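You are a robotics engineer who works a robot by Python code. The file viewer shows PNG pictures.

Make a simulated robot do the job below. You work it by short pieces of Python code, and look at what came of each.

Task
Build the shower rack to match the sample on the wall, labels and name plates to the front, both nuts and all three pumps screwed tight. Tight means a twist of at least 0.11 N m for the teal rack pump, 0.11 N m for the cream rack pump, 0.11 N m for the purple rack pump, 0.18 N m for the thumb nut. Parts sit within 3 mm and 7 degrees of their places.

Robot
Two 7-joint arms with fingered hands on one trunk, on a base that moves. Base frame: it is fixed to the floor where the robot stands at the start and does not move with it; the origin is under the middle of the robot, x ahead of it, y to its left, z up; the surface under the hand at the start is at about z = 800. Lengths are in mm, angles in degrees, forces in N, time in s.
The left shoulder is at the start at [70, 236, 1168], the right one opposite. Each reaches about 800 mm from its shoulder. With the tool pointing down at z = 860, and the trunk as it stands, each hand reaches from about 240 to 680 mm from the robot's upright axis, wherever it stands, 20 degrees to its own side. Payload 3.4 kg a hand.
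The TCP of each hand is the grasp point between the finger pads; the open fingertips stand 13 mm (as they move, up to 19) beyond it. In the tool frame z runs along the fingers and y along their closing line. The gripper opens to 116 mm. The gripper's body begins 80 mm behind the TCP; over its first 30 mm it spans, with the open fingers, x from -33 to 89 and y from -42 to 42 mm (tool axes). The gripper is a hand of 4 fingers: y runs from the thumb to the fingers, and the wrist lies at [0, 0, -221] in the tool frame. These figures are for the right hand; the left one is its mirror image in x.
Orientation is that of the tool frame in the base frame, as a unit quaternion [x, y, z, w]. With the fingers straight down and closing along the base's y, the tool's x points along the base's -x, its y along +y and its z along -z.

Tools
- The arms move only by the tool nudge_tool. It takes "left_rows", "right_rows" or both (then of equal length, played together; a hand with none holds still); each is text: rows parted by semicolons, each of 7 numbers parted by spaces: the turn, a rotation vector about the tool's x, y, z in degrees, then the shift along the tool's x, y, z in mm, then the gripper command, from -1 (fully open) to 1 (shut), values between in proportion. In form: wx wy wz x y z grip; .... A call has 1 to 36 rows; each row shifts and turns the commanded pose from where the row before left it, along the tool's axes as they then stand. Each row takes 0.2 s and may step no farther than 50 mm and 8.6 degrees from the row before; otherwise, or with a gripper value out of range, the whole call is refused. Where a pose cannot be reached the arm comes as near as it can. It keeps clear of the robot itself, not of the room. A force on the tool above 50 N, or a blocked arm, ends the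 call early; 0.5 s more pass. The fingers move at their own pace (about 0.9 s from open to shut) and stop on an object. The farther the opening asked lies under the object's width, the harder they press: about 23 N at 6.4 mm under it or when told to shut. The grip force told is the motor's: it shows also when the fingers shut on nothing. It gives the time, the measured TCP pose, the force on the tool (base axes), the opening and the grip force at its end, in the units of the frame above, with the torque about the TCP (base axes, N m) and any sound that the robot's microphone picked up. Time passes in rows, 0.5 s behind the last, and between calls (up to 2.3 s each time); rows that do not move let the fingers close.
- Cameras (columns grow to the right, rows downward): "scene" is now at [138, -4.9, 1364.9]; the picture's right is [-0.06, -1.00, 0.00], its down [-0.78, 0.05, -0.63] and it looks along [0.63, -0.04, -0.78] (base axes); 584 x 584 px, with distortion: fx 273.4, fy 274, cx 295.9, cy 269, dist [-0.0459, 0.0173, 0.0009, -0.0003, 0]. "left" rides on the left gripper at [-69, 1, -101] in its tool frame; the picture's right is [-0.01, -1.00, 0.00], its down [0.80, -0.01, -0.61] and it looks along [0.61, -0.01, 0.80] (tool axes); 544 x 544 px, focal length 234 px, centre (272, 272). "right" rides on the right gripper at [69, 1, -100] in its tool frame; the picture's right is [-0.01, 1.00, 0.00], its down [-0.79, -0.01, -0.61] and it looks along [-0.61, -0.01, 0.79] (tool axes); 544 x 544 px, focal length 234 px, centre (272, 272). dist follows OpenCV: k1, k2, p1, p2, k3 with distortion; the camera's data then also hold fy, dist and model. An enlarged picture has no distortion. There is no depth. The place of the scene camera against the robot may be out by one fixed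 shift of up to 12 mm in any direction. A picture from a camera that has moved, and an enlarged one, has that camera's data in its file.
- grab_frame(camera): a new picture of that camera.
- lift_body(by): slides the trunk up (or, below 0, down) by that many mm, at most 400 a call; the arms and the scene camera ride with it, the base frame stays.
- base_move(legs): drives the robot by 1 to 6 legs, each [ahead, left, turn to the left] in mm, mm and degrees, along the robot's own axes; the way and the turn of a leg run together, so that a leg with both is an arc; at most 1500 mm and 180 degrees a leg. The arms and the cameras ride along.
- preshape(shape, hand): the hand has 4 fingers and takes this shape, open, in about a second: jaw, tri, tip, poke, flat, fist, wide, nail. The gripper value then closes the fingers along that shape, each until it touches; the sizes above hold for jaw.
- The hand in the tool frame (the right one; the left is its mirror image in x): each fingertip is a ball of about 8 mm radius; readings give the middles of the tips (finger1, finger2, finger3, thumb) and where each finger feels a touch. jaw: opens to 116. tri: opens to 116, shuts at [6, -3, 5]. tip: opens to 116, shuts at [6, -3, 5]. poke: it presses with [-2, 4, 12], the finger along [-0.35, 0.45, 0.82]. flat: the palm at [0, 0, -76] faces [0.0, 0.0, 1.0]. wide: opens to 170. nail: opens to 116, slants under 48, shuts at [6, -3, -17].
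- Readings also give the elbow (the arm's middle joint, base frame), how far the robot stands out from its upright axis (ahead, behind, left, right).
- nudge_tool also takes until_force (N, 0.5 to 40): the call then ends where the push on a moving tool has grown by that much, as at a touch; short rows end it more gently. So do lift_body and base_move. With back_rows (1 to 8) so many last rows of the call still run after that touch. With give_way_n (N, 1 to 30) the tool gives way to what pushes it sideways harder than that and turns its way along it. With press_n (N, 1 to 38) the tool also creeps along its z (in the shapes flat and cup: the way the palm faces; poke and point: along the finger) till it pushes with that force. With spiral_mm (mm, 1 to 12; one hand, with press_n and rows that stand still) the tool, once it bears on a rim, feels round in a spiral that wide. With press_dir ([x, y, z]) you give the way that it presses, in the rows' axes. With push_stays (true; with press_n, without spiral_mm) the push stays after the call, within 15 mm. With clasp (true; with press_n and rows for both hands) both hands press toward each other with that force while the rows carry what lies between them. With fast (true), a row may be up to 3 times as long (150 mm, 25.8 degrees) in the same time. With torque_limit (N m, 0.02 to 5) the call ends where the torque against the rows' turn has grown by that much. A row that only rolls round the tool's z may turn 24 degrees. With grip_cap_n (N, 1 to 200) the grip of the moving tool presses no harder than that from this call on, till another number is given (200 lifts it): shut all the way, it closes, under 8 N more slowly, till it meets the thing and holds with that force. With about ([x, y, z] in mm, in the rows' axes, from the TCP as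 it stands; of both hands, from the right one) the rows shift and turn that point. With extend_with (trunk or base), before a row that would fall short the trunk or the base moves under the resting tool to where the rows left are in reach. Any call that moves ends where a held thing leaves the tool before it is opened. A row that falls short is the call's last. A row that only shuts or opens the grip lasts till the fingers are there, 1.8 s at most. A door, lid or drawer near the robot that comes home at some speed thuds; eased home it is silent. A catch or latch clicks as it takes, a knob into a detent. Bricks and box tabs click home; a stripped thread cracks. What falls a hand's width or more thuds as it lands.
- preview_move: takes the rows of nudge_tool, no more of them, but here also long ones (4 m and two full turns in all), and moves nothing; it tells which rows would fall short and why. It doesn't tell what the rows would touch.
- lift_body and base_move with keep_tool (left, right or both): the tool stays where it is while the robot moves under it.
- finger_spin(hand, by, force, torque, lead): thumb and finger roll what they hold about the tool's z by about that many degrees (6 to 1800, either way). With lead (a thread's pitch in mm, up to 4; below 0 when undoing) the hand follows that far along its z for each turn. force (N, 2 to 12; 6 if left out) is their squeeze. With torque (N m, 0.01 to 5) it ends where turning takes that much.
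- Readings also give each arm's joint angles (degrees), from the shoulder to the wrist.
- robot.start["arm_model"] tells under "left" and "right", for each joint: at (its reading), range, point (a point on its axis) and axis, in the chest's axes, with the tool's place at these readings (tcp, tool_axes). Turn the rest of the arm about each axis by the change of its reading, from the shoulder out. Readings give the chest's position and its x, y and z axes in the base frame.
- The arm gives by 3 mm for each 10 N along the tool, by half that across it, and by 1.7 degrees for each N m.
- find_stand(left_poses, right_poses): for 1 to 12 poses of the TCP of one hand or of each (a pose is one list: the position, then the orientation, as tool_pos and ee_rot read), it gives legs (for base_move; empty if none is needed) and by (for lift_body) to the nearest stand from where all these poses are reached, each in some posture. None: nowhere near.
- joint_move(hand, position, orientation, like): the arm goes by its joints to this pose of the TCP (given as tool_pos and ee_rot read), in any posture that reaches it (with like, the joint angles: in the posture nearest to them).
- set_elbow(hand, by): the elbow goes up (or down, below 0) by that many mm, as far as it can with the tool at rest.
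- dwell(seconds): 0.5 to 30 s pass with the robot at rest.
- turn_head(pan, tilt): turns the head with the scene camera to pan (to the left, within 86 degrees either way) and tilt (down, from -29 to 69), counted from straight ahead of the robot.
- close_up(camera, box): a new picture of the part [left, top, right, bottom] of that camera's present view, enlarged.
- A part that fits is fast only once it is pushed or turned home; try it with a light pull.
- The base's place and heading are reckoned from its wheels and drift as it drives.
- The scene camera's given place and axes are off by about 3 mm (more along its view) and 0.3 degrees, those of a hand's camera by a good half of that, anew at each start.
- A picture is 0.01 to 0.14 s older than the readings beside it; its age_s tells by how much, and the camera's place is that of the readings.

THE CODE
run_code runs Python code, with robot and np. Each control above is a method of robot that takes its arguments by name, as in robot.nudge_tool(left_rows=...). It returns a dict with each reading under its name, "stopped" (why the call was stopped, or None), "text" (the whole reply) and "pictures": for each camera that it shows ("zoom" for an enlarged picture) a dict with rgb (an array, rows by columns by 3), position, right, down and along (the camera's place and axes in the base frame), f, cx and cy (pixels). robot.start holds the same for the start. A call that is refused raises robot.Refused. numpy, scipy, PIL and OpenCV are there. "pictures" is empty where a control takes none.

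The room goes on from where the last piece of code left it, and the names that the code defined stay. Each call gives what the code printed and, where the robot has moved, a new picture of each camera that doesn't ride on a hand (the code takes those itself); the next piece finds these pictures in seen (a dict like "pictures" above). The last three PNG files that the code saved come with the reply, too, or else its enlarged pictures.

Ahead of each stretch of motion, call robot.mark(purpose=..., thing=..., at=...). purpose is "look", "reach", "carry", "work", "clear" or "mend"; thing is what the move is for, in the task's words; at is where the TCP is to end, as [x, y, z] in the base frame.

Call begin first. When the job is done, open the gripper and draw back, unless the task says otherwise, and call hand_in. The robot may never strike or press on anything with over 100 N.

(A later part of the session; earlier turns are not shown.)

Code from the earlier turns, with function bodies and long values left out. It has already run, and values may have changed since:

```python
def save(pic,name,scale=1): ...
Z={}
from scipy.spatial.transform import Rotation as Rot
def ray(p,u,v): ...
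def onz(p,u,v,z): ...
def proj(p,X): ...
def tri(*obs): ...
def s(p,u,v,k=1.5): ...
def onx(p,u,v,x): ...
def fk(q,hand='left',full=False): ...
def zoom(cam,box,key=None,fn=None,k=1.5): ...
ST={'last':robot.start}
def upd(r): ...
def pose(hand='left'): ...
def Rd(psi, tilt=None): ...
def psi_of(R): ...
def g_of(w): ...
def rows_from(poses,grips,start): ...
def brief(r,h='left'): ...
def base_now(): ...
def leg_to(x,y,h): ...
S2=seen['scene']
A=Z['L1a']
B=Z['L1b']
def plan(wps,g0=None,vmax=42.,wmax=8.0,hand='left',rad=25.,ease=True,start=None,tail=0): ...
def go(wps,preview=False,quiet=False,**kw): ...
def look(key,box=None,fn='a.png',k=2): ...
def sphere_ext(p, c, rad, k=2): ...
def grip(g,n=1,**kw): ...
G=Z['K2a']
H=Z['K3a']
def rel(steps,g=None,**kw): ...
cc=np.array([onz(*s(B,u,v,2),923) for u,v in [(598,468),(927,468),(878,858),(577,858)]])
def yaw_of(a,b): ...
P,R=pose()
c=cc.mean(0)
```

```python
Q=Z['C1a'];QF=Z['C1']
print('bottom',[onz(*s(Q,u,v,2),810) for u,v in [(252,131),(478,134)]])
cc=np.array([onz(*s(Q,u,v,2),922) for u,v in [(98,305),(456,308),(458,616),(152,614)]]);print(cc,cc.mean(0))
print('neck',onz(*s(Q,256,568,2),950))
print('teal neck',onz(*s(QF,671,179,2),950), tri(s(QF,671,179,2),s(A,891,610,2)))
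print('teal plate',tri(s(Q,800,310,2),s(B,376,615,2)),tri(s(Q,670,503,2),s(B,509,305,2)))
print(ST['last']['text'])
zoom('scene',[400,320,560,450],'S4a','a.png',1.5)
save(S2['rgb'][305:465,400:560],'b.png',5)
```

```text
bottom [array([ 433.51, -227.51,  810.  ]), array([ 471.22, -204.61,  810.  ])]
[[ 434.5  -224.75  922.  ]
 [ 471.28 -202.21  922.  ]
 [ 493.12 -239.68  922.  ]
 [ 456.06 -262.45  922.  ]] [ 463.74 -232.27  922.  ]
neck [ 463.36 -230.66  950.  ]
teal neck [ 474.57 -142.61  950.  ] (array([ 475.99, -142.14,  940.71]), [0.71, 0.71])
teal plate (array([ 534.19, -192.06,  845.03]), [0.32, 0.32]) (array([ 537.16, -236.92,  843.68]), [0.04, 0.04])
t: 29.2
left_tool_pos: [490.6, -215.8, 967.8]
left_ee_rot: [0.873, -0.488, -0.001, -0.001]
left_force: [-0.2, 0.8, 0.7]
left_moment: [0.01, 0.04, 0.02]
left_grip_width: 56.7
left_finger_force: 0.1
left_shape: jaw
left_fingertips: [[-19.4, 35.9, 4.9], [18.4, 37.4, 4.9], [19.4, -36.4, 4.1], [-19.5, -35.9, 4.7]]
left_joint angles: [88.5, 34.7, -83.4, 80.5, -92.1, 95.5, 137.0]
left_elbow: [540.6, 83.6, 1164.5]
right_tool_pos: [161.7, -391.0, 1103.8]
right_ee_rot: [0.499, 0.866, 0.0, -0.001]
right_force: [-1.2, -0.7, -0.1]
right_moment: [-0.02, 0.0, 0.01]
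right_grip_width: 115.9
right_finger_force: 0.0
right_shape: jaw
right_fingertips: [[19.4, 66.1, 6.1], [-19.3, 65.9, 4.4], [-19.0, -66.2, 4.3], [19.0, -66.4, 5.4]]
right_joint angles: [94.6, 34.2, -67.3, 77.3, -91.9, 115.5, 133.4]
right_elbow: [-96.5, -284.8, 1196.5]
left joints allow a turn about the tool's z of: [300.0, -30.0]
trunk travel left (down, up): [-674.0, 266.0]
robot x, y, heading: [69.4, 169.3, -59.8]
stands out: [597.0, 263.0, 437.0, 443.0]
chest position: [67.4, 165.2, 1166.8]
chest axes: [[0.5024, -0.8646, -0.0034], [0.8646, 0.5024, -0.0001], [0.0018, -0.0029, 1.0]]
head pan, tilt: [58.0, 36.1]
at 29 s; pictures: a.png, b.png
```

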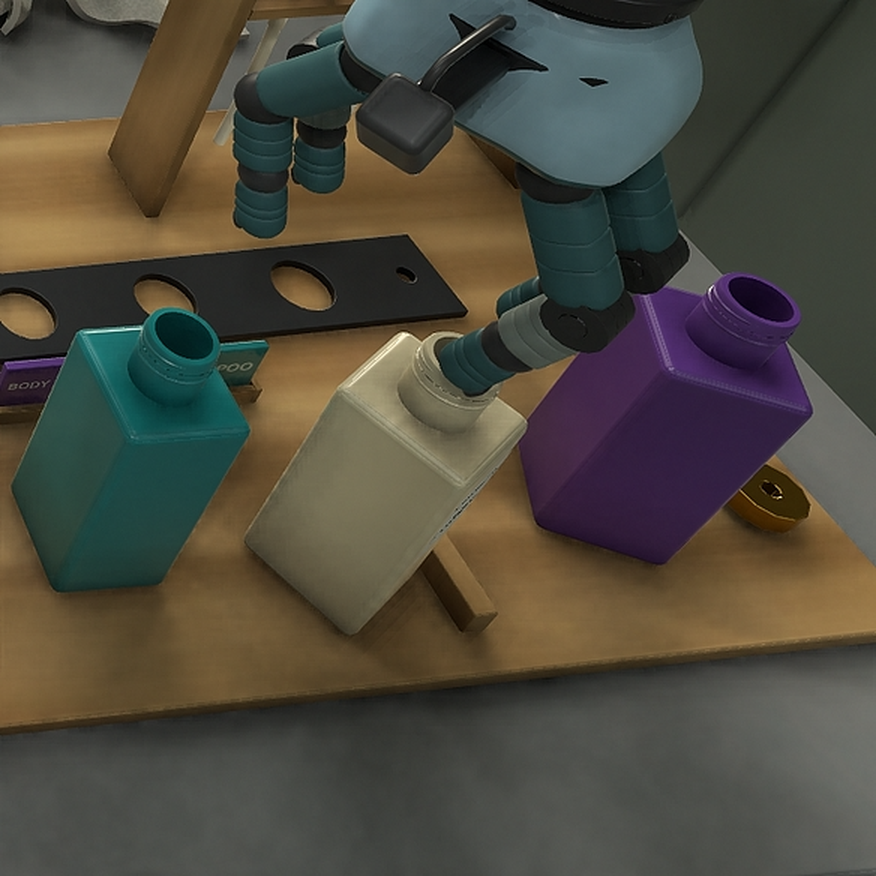

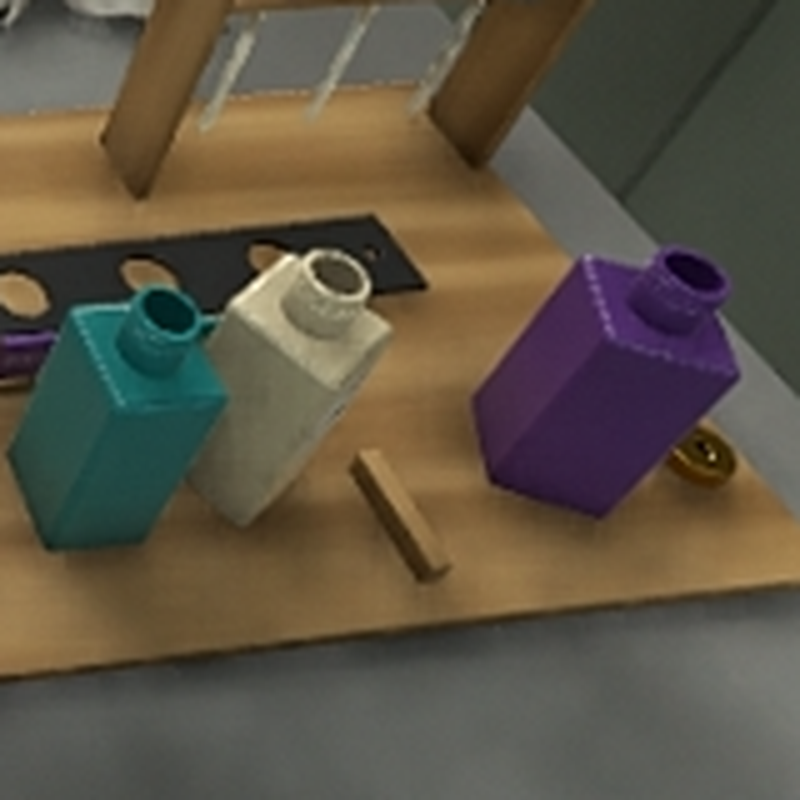

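```python
from scipy.optimize import least_squares
def circ_ext(p,c,rad,k=2):
    t=np.linspace(0,2*np.pi,181)
    uv=(np.array([proj(p,c+rad*np.array([np.cos(a),np.sin(a),0])) for a in t])+.5)*k-.5
    return np.array([uv[:,0].min(),uv[:,0].max(),uv[:,1].min(),uv[:,1].max()])
def fit_circ(obs,c0,r0,fixz=None,fixr=None):
    def unpack(x):
        return np.array([x[0],x[1],x[2] if fixz is None else fixz]),(x[3] if fixr is None else fixr)
    def f(x):
        c,r_=unpack(x);out=[]
        for p,e,k in obs:
            m=circ_ext(p,c,r_,k);sc=np.linalg.norm(c-p['position'])/(p['f']*k)
            out+= [(m[i]-e[i])*sc for i in range(4) if e[i] is not None]
        return out
    so=least_squares(f,np.r_[c0,r0],diff_step=1e-4);c,r_=unpack(so.x);return c,round(float(r_),2),np.round(so.fun,2)
zoom('left',[290,40,390,140],'C1t','a.png',2)
zoom('left',[175,145,295,265],'C1c','b.png',2)
```

```text
at 29 s; pictures: a.png, b.png
```

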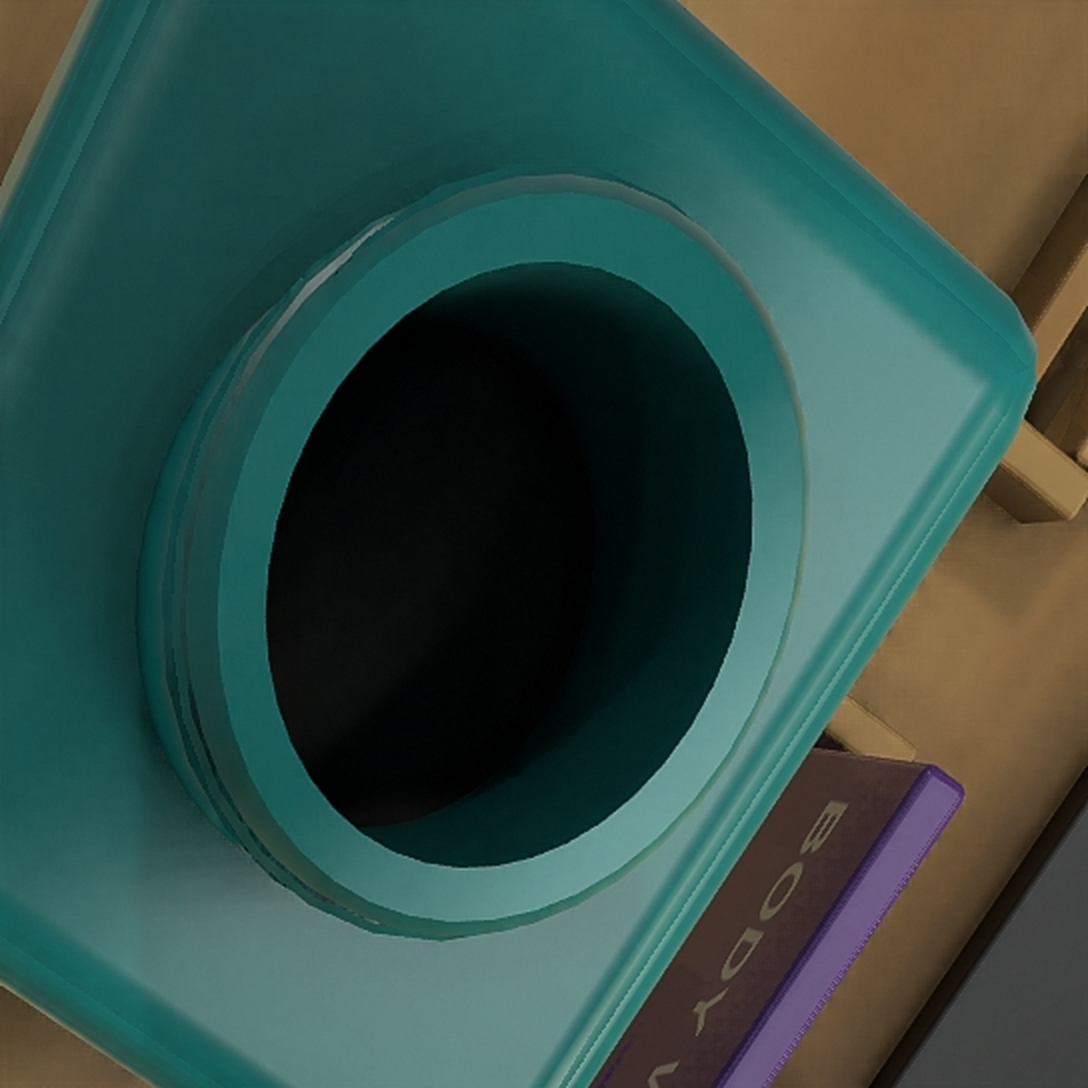

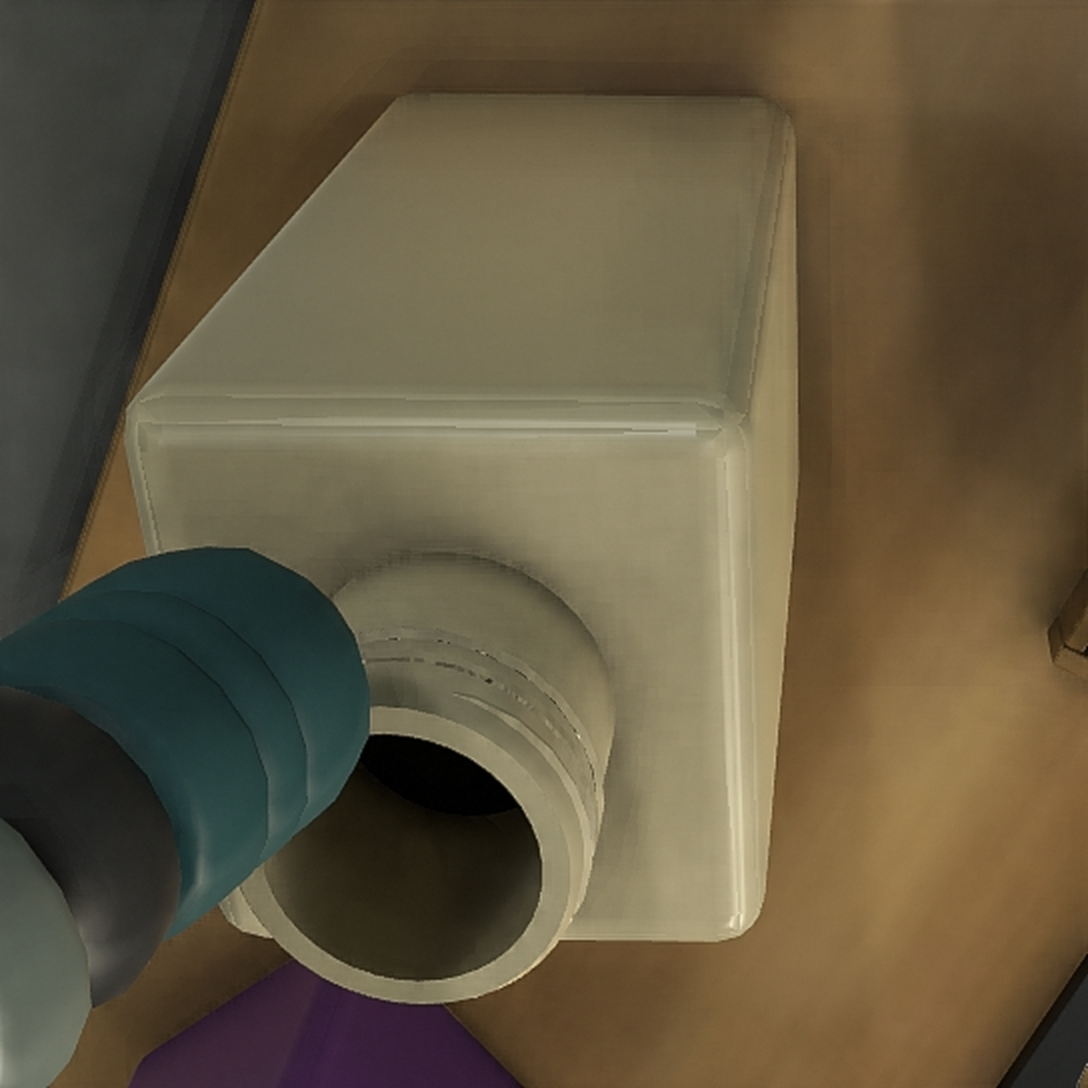

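```python
T1=Z['C1t'];C1=Z['C1c']
print('teal neck',fit_circ([(T1,(267,752,262,867),2),(A,(818,965,536,686),2)],[476,-142,941],9.5))
from scipy.optimize import minimize_scalar
def ray_box_dist(o,d,c,Rb,half):
    o2=Rb.T@(o-c);d2=Rb.T@d
    def f(t):
        q=np.abs(o2+t*d2)-half
        return np.linalg.norm(np.maximum(q,0))+min(q.max(),0)
    return minimize_scalar(f,bounds=(0,900),method='bounded',options=dict(xatol=1e-4)).fun
def fit_bottle(obs,x0,free=(0,1,2),rr=2.5):
    """params: cx,cy,yaw,zbottom,H,W,tiltx,tilty ; centre xy is that of the bottom"""
    x0=np.array(x0,float);rays=[ray(*o) for o in obs]
    def f(v):
        x=x0.copy();x[list(free)]=v
        Rb=(Rot.from_rotvec([x[6],x[7],0],degrees=True)*Rot.from_euler('z',x[2],degrees=True)).as_matrix()
        c=np.array([x[0],x[1],x[3]])+Rb[:,2]*x[4]/2
        return [ray_box_dist(o,d,c,Rb,np.array([x[5]/2-rr,x[5]/2-rr,x[4]/2-rr]))-rr for o,d in rays]
    so=least_squares(f,x0[list(free)],x_scale=1.0,jac=lambda v:np.array([(np.array(f(v+e*.02))-np.array(f(v-e*.02)))/.04 for e in np.eye(len(v))]).T)
    x=x0.copy();x[list(free)]=so.x;return x,np.round(so.fun,2)
ob=[s(C1,u,v,2) for u,v in [(450,94),(730,96),(350,152),(190,336),(131,450),(145,540),(600,940),(710,941),(797,200),(799,420),(785,650),(769,860)]]
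print(fit_bottle(ob,[463,-234,31,809.5,108,44,0,0],free=(0,1,2,4,5)))
print(fit_bottle(ob,[463,-234,31,809.5,108,44,0,0],free=(0,1,2,4)))
print('cream neck',fit_circ([(C1,(265,542,733,980),2)],[463,-232,941],9.5,fixz=942))
```

```text
teal neck (array([ 476.75, -142.96,  944.66]), 9.37, array([-0.43, -0.31,  0.23,  0.26, -0.45, -0.41,  0.46,  0.36]))
(array([ 464.04, -234.86,   31.41,  809.5 ,  108.9 ,   45.04,    0.  ,
          0.  ]), array([-0.03,  0.06,  0.08, -0.07, -0.18,  0.13,  0.01,  0.02, -0.02,
       -0.14, -0.06,  0.19]))
(array([ 463.95, -233.96,   31.75,  809.5 ,  111.23,   44.  ,    0.  ,
          0.  ]), array([-0.23, -0.32,  0.49,  0.34, -0.2 ,  0.15, -0.01,  0.04,  0.17,
       -0.09,  0.1 ,  0.34]))
cream neck (array([ 464.2 , -235.74,  942.  ]), 9.48, array([-0.09,  0.09,  0.1 , -0.11]))
at 29 s; pictures: none, as the robot has not moved
```

```python
robot.mark(purpose='reach',thing='cream bottle',at=[464.1,-234.9,907])
r=go([([464.1,-234.9,966],121.4,64),([464.1,-234.9,907],121.4,64)],vmax=24,rad=14)
look('C2',[150,130,400,380],'a.png')
```

```text
t 30.9 stop: None | pos [ 463.3 -233.8  907.3] psi 121.6 z [-0.001, 0.003, -1.0] F [-0.2, -0.9, -0.1] M [-0.02, -0.04, 0.03] w 64.5 gf 0.1 q [83.2, 29.5, -86.1, 77.4, -95.9, 89.2, 139.0]
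   > left joints allow a turn about the tool's z of: [310.0, -30.0]
at 31 s; pictures: scene, a.png
```

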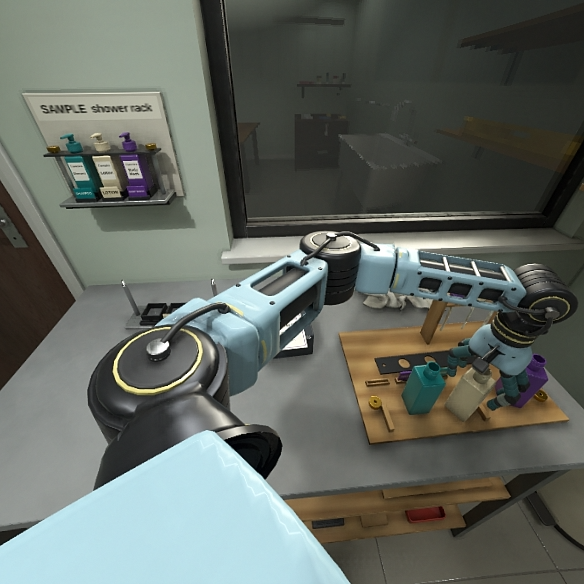

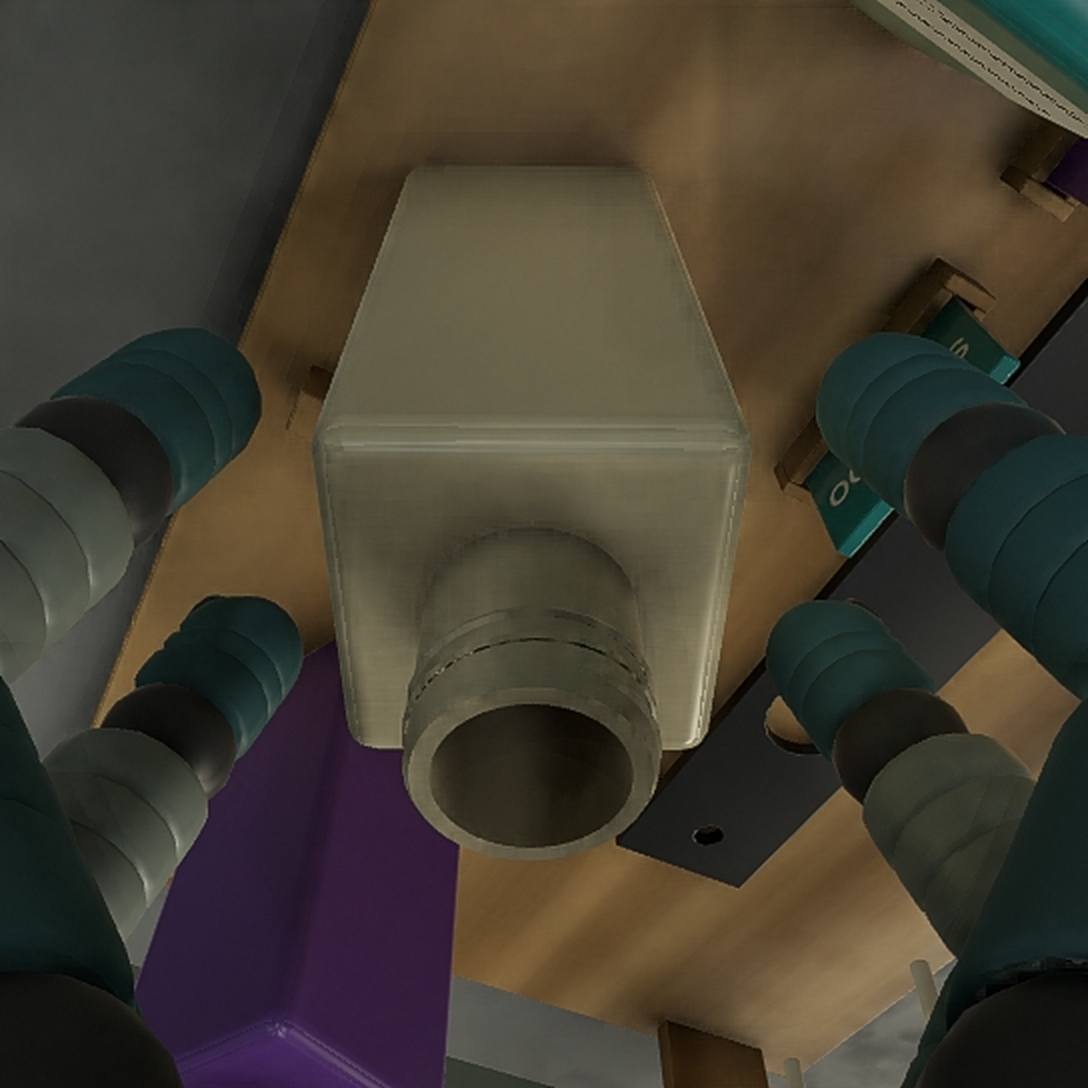

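```python
C2=Z['C2']
ob2=[s(C2,u,v,2) for u,v in [(430,165),(630,167),(395,215),(330,395),(668,215),(736,395),(316,500),(343,715),(744,500),(713,715),(380,749),(680,750)]]
x,res=fit_bottle(ob2,[464,-234,31,809.5,109,45,0,0],free=(0,1,2,4,5));print(x,res)
x,res=fit_bottle(ob2,[464,-234,31,809.5,109,45,0,0],free=(0,1,2));print(x,res)
print('neck',fit_circ([(C2,(429,634,704,847),2),(C1,(265,542,733,980),2)],[463,-232,941],9.5))
P,R=pose();print(R.inv().apply(np.r_[x[:2],P[2]]-P))
```

```text
[ 464.26 -236.     31.41  809.5   109.28   45.66    0.      0.  ] [-0.03  0.01 -0.11 -0.35 -0.16  0.08  0.2   0.48 -0.02  0.34 -0.07 -0.27]
[ 464.15 -235.83   31.4   809.5   109.     45.      0.      0.  ] [ 0.08  0.14  0.24 -0.    0.19  0.43  0.59  0.87  0.37  0.74  0.51  0.31]
neck (array([ 463.71, -233.92,  945.79]), 9.26, array([ 0.49,  0.32, -0.29, -0.31, -0.54, -0.26,  0.36,  0.22]))
[ 2.17  0.34 -0.01]
at 31 s; pictures: none, as the robot has not moved
```

```python
r=upd(robot.nudge_tool(left_rows='0 0 0 1.6 0.3 0 %.3f; 0 0 0 0 0 0 1'%g_of(54)));ST['g']=1.;brief(r)
print(r['left_fingertips'])
look('C3',[150,130,400,380],'a.png')
P,R=pose()
go([([P[0],P[1],1000],121.4,None),([520,-130,1075],112,None),([700,330,1075],90,None),([764.4,445.3,1040],89.6,None),([764.4,445.3,975],89.6,None)],rad=50,preview=True)
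```

```text
t 32.4 stop: None | pos [ 465.4 -236.8  908.7] psi 121.6 z [-0.001, 0.003, -1.0] F [-0.7, 0.9, -1.3] M [0.0, -0.01, 0.01] w 39.8 gf 15.7 q [83.2, 29.1, -86.1, 76.6, -95.9, 89.2, 138.6]
   > left_touch: [[-18.9, 24.1, 4.1], [16.0, 22.1, 4.9], [16.3, -21.4, 3.6], [-19.3, -22.1, 4.5]]
   > left joints allow a turn about the tool's z of: [310.0, -30.0]
[[-18.7, 28.9, 5.6], [18.5, 26.9, 5.2], [18.8, -26.2, 4.2], [-18.8, -26.2, 4.6]]
24 rows: every row is in reach
left fingertips at the last pose, as now bent (base frame): [[738.0, 463.0, 967.0], [739.0, 425.0, 967.0], [792.0, 425.0, 968.0], [794.0, 463.0, 968.0]]
at 32 s; pictures: scene, a.png
```

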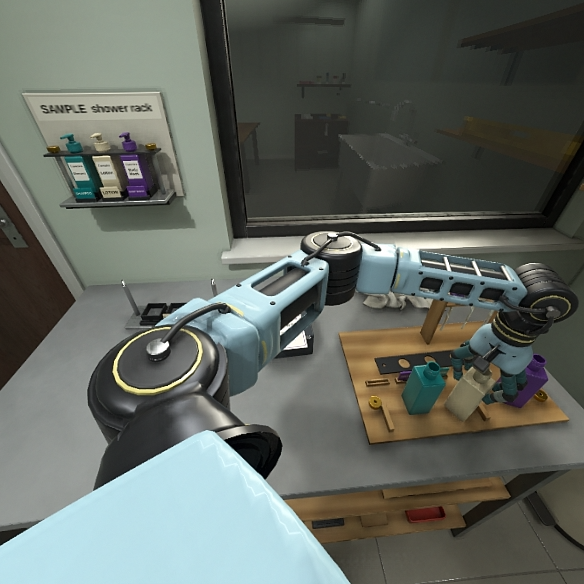

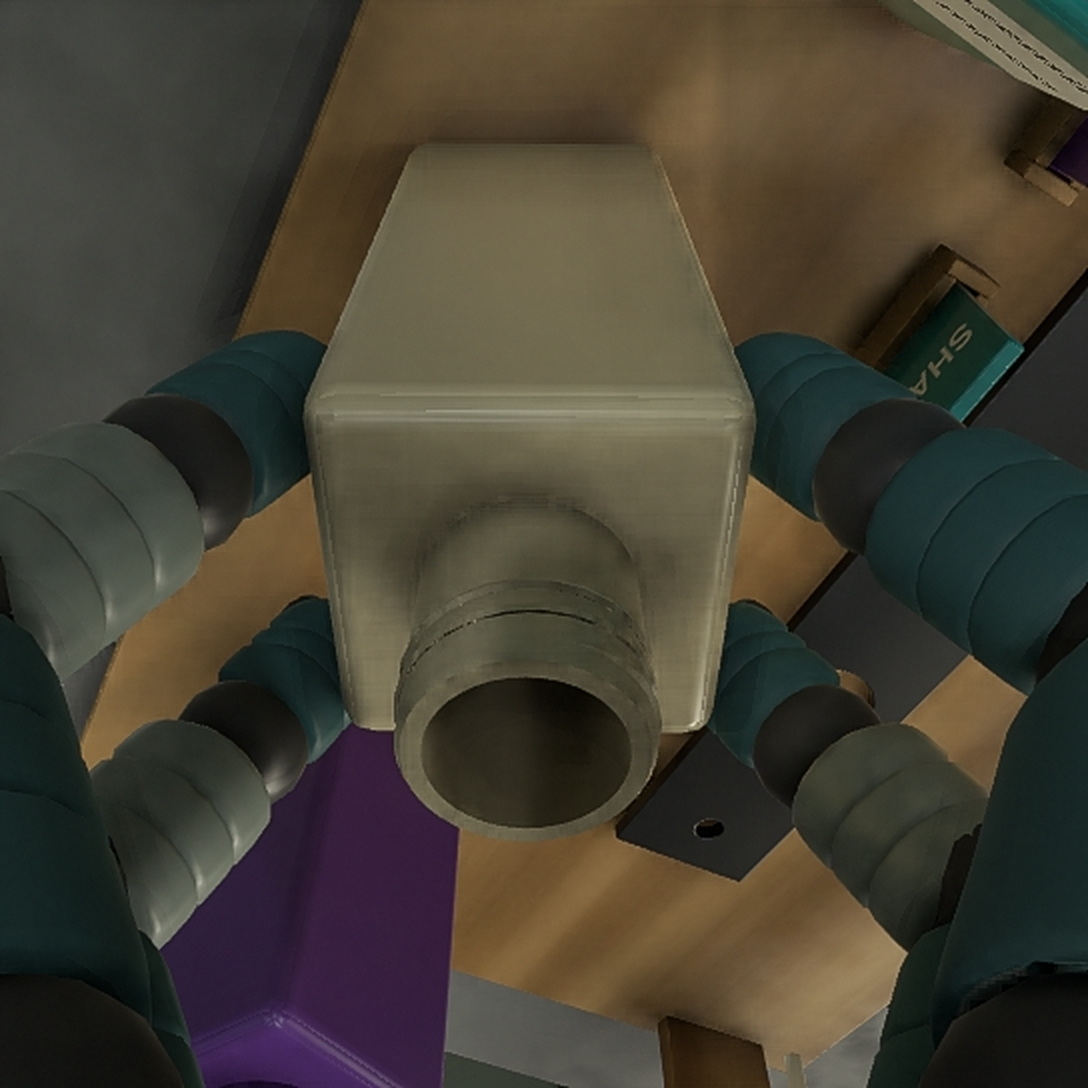

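```python
C3=Z['C3']
ob3=[s(C3,u,v,2) for u,v in [(440,143),(635,144),(395,195),(320,365),(677,195),(742,365),(308,480),(341,700),(748,490),(711,700),(375,730),(680,733)]]
x,res=fit_bottle(ob3,[464,-234,31,809.5,109,45,0,0],free=(0,1,2,6,7));print(x,res)
P,R=pose();print(R.inv().apply(np.r_[x[:2],P[2]]-P))
robot.mark(purpose='carry',thing='cream bottle',at=[764.4,445.3,908])
r=go([([P[0],P[1],1060],121.4,None),([540,-100,1075],110,None),([700,330,1075],90,None),([764.4,445.3,1040],89.6,None),([764.4,445.3,965],89.6,None)],rad=50)
look('C4',None,'a.png');look('C4a',[185,100,365,280],'b.png')
```

```text
[ 462.94 -232.77   31.47  809.5   109.     45.      0.09   -0.74] [-0.12  0.12 -0.09 -0.27 -0.04  0.05  0.27  0.01  0.22 -0.27 -0.   -0.22]
[-4.72 -0.02  0.01]
t 38.1 stop: None | pos [765.  442.6 960. ] psi 89.0 z [0.003, -0.006, -1.0] F [0.2, 0.4, -1.3] M [0.0, 0.0, 0.02] w 39.5 gf 16.0 q [73.1, 122.7, -85.0, 69.9, -77.9, 84.1, 5.9]
   > left_touch: [[-20.1, 24.1, 4.7], [15.7, 21.6, 4.7], [15.6, -21.0, 4.5], [-19.4, -21.9, 3.2]]
   > left joints allow a turn about the tool's z of: [170.0, -170.0]
at 38 s; pictures: scene, a.png, b.png
```

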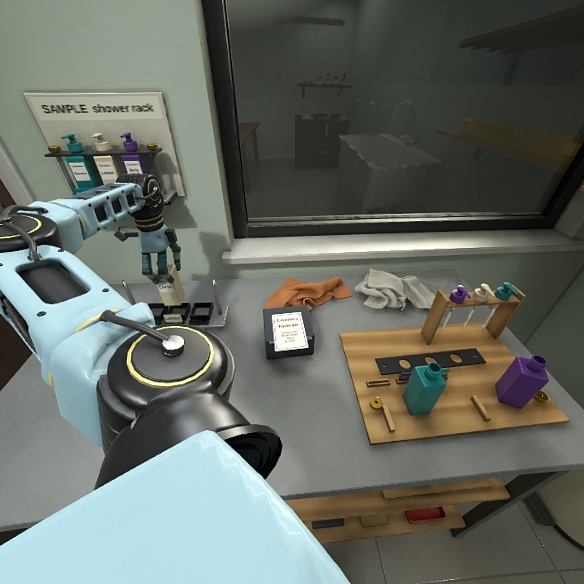

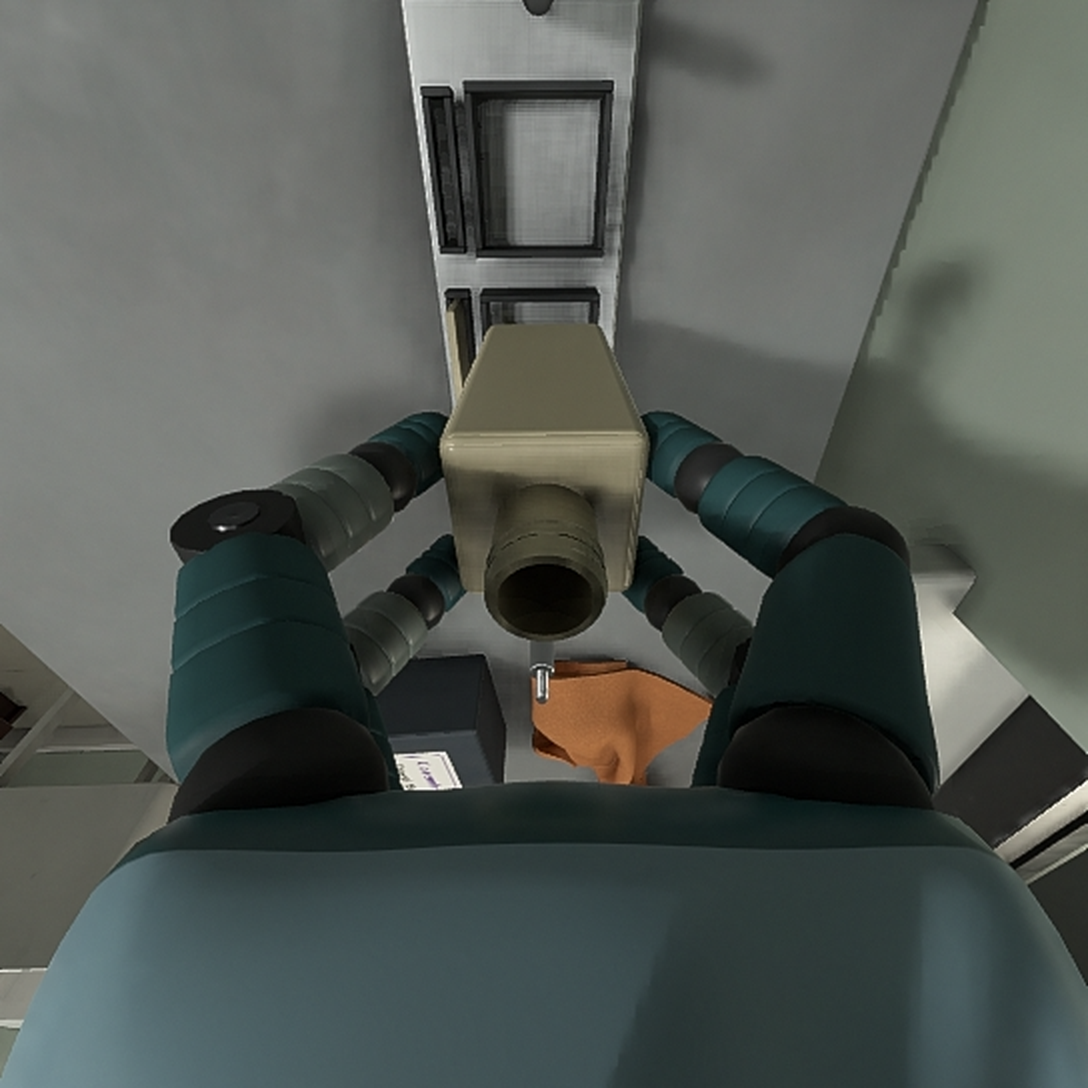

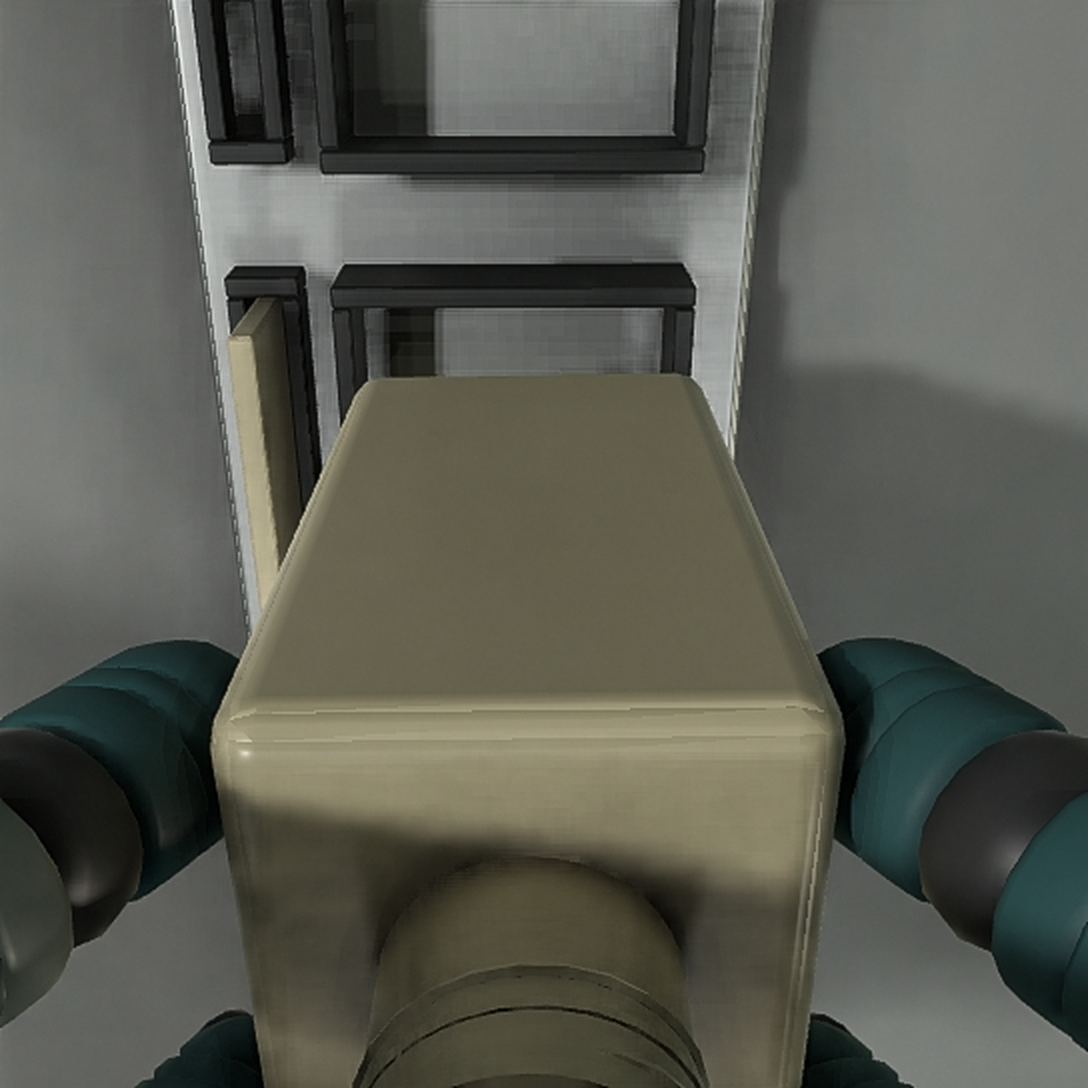

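```python
C4=Z['C4a'];C4f=Z['C4'];P,R=pose()
ob4=[s(C4,u,v,2) for u,v in [(400,377),(660,373),(337,440),(243,650),(726,440),(813,650),(223,850),(257,1070),(833,850),(812,1020)]]+[s(C4f,u,v,2) for u,v in [(470,591),(620,592)]]
x,res=fit_bottle(ob4,[765,447,-1,P[2]-98,109,45,0,0],free=(0,1,2,6,7));print(x,res)
x,res=fit_bottle(ob4,[765,447,-1,P[2]-98,109,45,0,0],free=(0,1,2,3,6,7));print(x,res)
for z in (826,828):
    pk=np.array([onz(*s(C4,u,v,2),z) for u,v in [(351,308),(676,307),(322,173),(703,173)]]+[onz(*s(C4f,u,v,2),z) for u,v in [(464,82),(613,81)]]);print(pk)
```

```text
[767.46 445.65   0.2  862.   109.    45.    -1.67  -0.58] [-0.02  0.15 -0.18 -0.54 -0.25 -0.63 -0.02 -0.03 -0.    0.11 -0.64 -0.26]
[767.43 445.5    0.13 860.89 109.    45.    -1.32  -0.56] [-0.09  0.12 -0.04 -0.2  -0.09 -0.31  0.25  0.24  0.23  0.39 -0.37 -0.01]
[[740.67 469.45 826.  ]
 [789.15 469.22 826.  ]
 [737.99 486.72 826.  ]
 [791.98 486.33 826.  ]
 [738.5  540.52 826.  ]
 [791.79 540.44 826.  ]]
[[740.89 469.81 828.  ]
 [788.95 469.59 828.  ]
 [738.23 486.93 828.  ]
 [791.76 486.55 828.  ]
 [738.74 540.27 828.  ]
 [791.57 540.19 828.  ]]
at 38 s; pictures: none, as the robot has not moved
```

```python
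r=rel([(-2.5,0,-12,-0.4),(0,0,-12),(0,0,-8),(0,0,-8),(0,0,-6),(0,0,-5),(0,0,-3),(0,0,-3)],until_force=5)
look('C5',[185,100,365,280],'a.png')
```

```text
t 40.5 stop: stopped in row 6 (left hand): the force on the tool changed by as much as was asked; the commanded pose now lies on the row's line, as far along as the tool got | pos [765.8 446.2 923.2] psi 89.1 z [0.004, -0.007, -1.0] F [0.3, -0.5, 2.7] M [-0.05, 0.0, -0.01] w 39.3 gf 19.7 q [74.2, 121.5, -91.9, 69.2, -76.3, 78.4, 5.2]
   > left_touch: [[-19.1, 23.6, 4.7], [15.6, 20.9, 4.0], [14.6, -21.9, 4.6], [-19.3, -22.6, 4.0]]
   > left joints allow a turn about the tool's z of: [170.0, -170.0]
   > stopped in row 6 (left hand): the force on the tool changed by as much as was asked; the commanded pose now lies on the row's line, as far along as the tool got
at 41 s; pictures: scene, a.png
```

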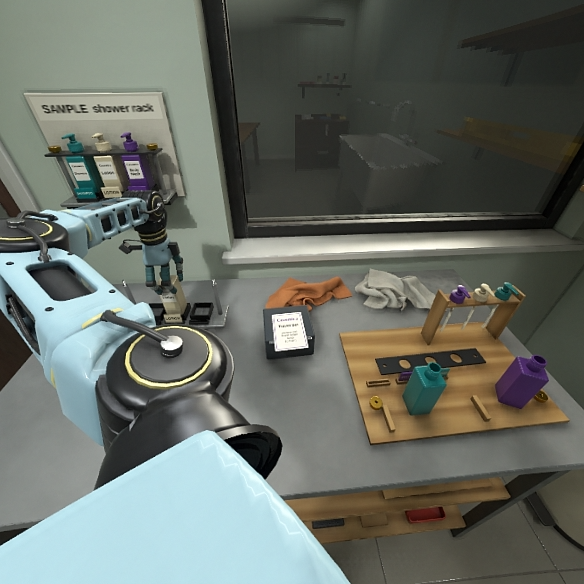

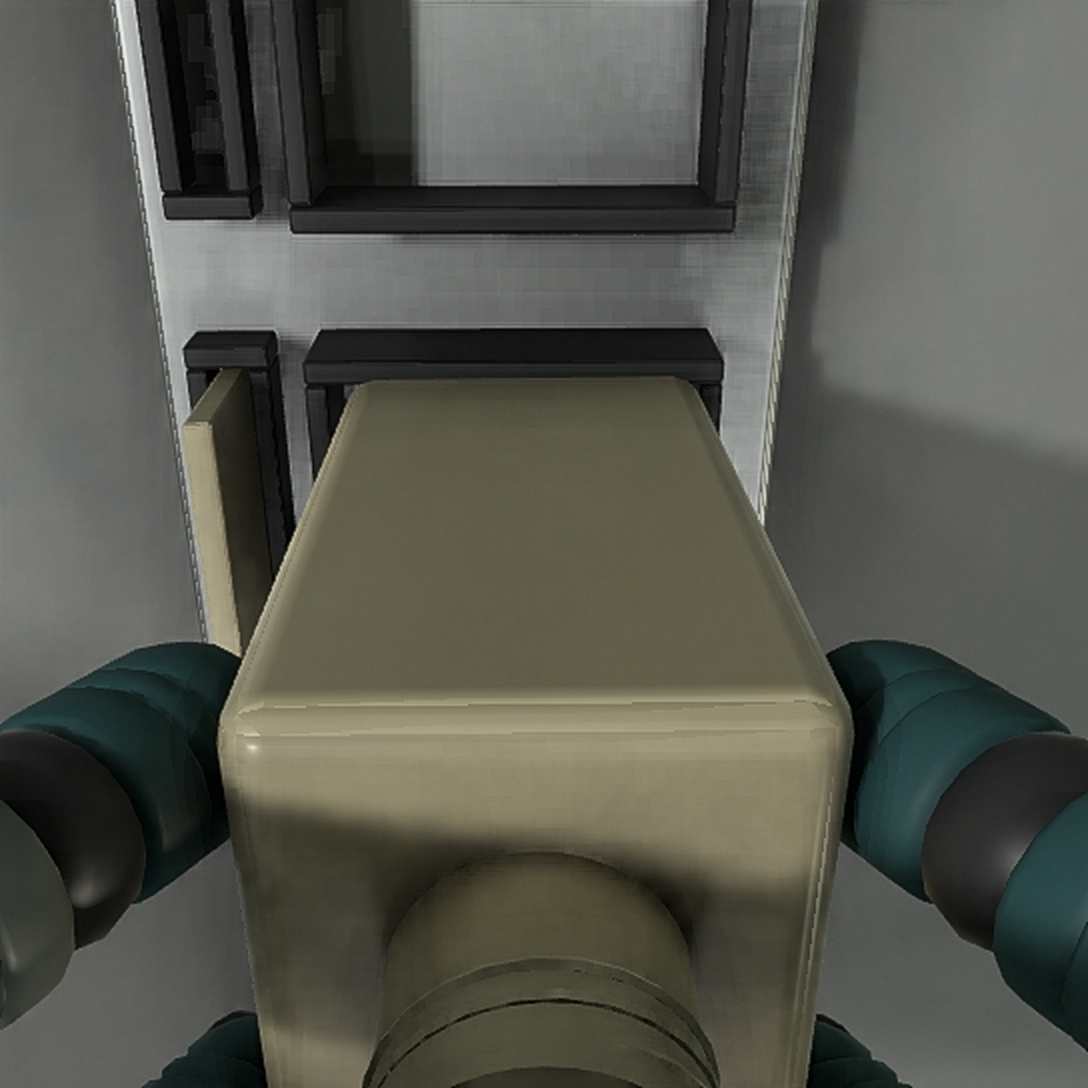

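```python
for k in ['L2','L2a','L3','K2','K2a','K3','K3a','K4','K5','C1','C1a','C2','C3','C4','C4a','C5']:
    p=Z[k];P,R=p['tcp'];print(k,P,R.inv().apply(p['position']-P),p.get('age_s'))
g=robot.grab_frame(camera='left');print(g['text'][:600]);print(g['pictures']['left']['position'],Z['C5']['position'])
C5=Z['C5'];C5f=g['pictures']['left'];P,R=pose()
ob5=[s(C5,u,v,2) for u,v in [(400,379),(660,376),(331,440),(245,650),(724,440),(821,650),(231,850),(262,1070),(841,850),(817,1020)]]
x,res=fit_bottle(ob5,[765,447,-1,825.5,109,45,0,0],free=(0,1,2,6,7));print(x,res)
for z in (826,):
    pk=np.array([onz(*s(C5,u,v,2),z) for u,v in [(304,383),(724,381),(292,233),(734,231)]]);print(pk)
```

```text
L2 [526.9 -76.3 895.4] [ -68.63    0.97 -100.19] 0.017
L2a [526.9 -76.3 895.4] [ -68.63    0.97 -100.19] 0.017
L3 [526.5 -75.1 843.3] [ -69.26    1.43 -100.09] 0.03
K2 [715.1 425.  968.9] [-67.7    0.17 -99.5 ] 0.031
K2a [715.1 425.  968.9] [-67.7    0.17 -99.5 ] 0.031
K3 [726.2 443.9 864.3] [ -69.49    0.89 -100.5 ] 0.022
K3a [726.2 443.9 864.3] [ -69.49    0.89 -100.5 ] 0.022
K4 [725.  447.3 843.9] [-68.78   0.38 -99.91] 0.034
K5 [724.6 448.  878. ] [ -68.64    0.34 -100.5 ] 0.025
C1 [ 490.6 -215.8  967.8] [ -68.97    0.53 -101.51] 0.047
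C1a [ 490.6 -215.8  967.8] [ -68.97    0.53 -101.51] 0.047
C2 [ 463.3 -233.8  907.3] [ -67.62    0.42 -103.42] 0.017
C3 [ 465.4 -236.8  908.7] [-69.95   0.98 -99.31] 0.041
C4 [765.  442.6 960. ] [-68.25  -0.42 -99.79] 0.049
C4a [765.  442.6 960. ] [-68.25  -0.42 -99.79] 0.049
C5 [765.8 446.2 923.2] [ -65.49    0.7  -100.47] 0.039
taken
[ 765.7  512.4 1023.2] [ 765.7  512.4 1023.2]
[765.69 446.15   0.03 825.5  109.    45.    -1.43   0.3 ] [-0.09 -0.03  0.15  0.04  0.17 -0.12  0.01  0.14  0.14  0.13]
[[737.01 467.93 826.  ]
 [791.55 467.76 826.  ]
 [737.31 485.   826.  ]
 [791.43 484.82 826.  ]]
at 41 s; pictures: none, as the robot has not moved
```

```python
KEY='left fingertips at the last pose, as now bent (base frame)'
def cmd_pose(verbose=False):
    rng=np.random.default_rng(1);D=[];Y=[]
    for i in range(14):
        d=rng.uniform(-1,1,3)*(400 if i>3 else 3)
        r=robot.preview_move(left_rows='0 0 0 %.3f %.3f %.3f %.3f'%(*d,ST['g']))
        D.append(d);Y.append(np.array(r[KEY]).mean(0))
    D=np.array(D);Y=np.array(Y)
    R,_=Rot.align_vectors(Y-Y.mean(0),D-D.mean(0))
    tips=np.array(ST['last']['left_fingertips']).mean(0)
    P=Y.mean(0)-R.apply(D.mean(0)+tips)
    if verbose: print('resid',np.abs(Y-P-R.apply(D+tips)).max())
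    return P,R
import time;t0=time.time()
Pc,Rc=cmd_pose(True);print(time.time()-t0,Pc,psi_of(Rc),Rc.apply([0,0,1])*1000,pose()[0])
def cam_tcp(p):
    R=pose()[1];return p['position']-R.apply([-69,1,-100.5])
print(cam_tcp(C5))
```

```text
resid 0.3989481068350953
8.556827545166016 [764.01 444.15 924.81] 88.8869821022471 [   2.91   -5.28 -999.98] [765.8 446.2 923.2]
[766.05 442.68 923.19]
at 41 s; pictures: scene
```

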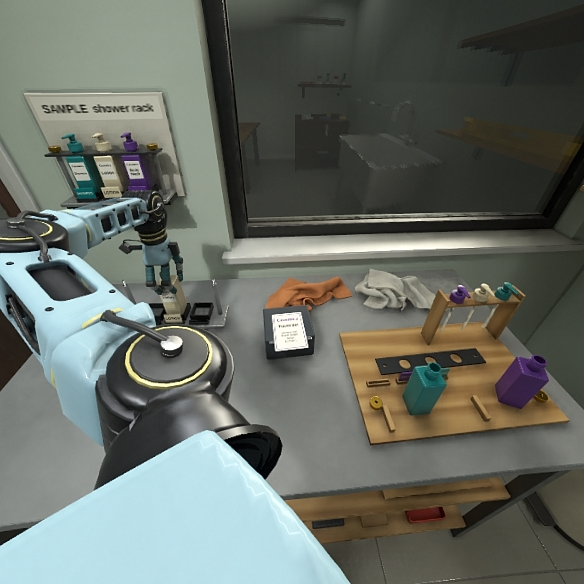

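```python
robot.mark(purpose='mend',thing='cream bottle',at=[764,443,907])
r=rel([(-0.7,-1.2,1.5),(-0.8,-1.2,0),(0,0,-4),(0,0,-5),(0,0,-5),(0,0,-4),(0,0,-3),(0,0,-2)],until_force=6)
look('C6',[185,100,365,280],'a.png')
```

```text
t 42.8 stop: stopped in row 8 (left hand): the force on the tool changed by as much as was asked; the commanded pose now lies on the row's line, as far along as the tool got | pos [762.1 441.  908.7] psi 89.2 z [0.004, -0.004, -1.0] F [0.5, 0.2, 1.4] M [-0.01, -0.04, 0.05] w 39.6 gf 22.1 q [74.3, 121.5, -94.6, 70.6, -75.7, 75.6, 5.9]
   > left_touch: [[-19.3, 22.9, 3.6], [15.1, 21.3, 3.9], [16.3, -22.2, 4.1], [-18.3, -23.3, 3.7]]
   > left joints allow a turn about the tool's z of: [170.0, -170.0]
   > stopped in row 8 (left hand): the force on the tool changed by as much as was asked; the commanded pose now lies on the row's line, as far along as the tool got
at 43 s; pictures: scene, a.png
```

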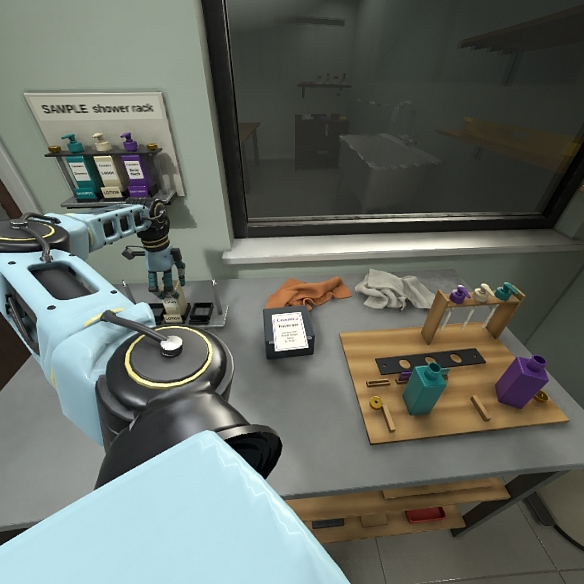

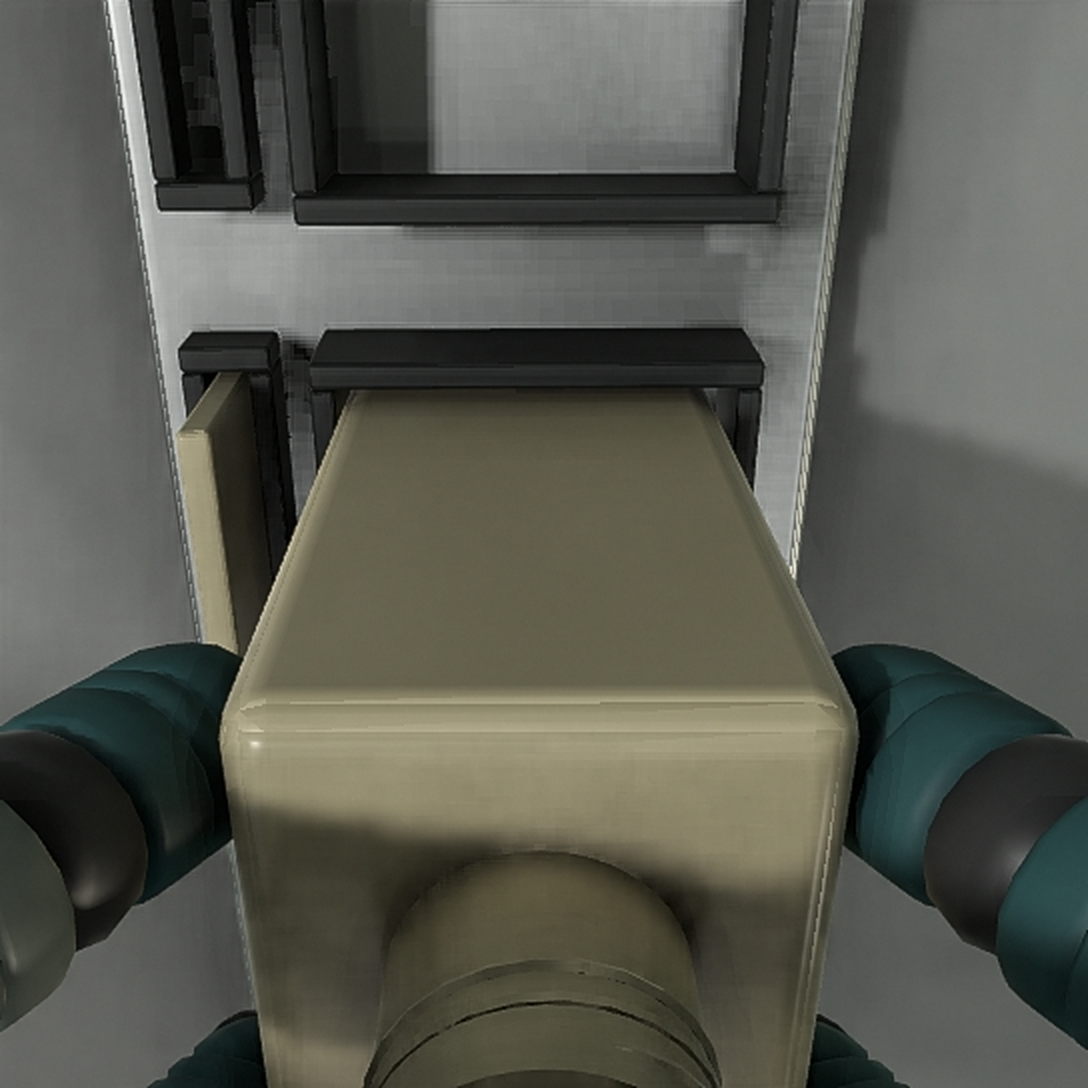

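```python
_go=go
def go(wps,**kw):
    if 'start' not in kw: kw['start']=cmd_pose()
    return _go(wps,**kw)
robot.mark(purpose='clear',thing='cream bottle',at=[762,441,975])
r=rel([(0,0,0),(0,0,10),(0,0,28),(0,0,28)],g=g_of(62))
look('C7',[170,100,390,320],'a.png')
robot.mark(purpose='reach',thing='teal name plate',at=[535.7,-214.5,885])
r=go([([700,350,995],91,50),([545,-150,995],93.5,28),([535.7,-214.5,965],93.5,26),([535.7,-214.5,882],93.5,26)],rad=35)
look('T1',None,'b.png');look('T1a',[200,150,340,290],'c.png')
```

```text
t 45.1 stop: None | pos [764.1 439.9 972.9] psi 89.2 z [0.004, -0.004, -1.0] F [0.9, 0.7, 0.0] M [-0.01, -0.06, 0.01] w 61.0 gf 0.1 q [69.2, 123.6, -82.1, 70.6, -75.8, 84.5, 6.1]
   > left joints allow a turn about the tool's z of: [170.0, -170.0]
t 49.9 stop: None | pos [ 535.4 -214.8  885.4] psi 93.6 z [0.003, 0.0, -1.0] F [0.2, -0.3, 0.0] M [-0.02, 0.0, -0.04] w 26.1 gf 0.1 q [69.9, 33.8, -68.9, 72.9, -108.9, 93.8, 98.8]
   > left joints allow a turn about the tool's z of: [270.0, -70.0]
at 50 s; pictures: scene, a.png, b.png, c.png
```

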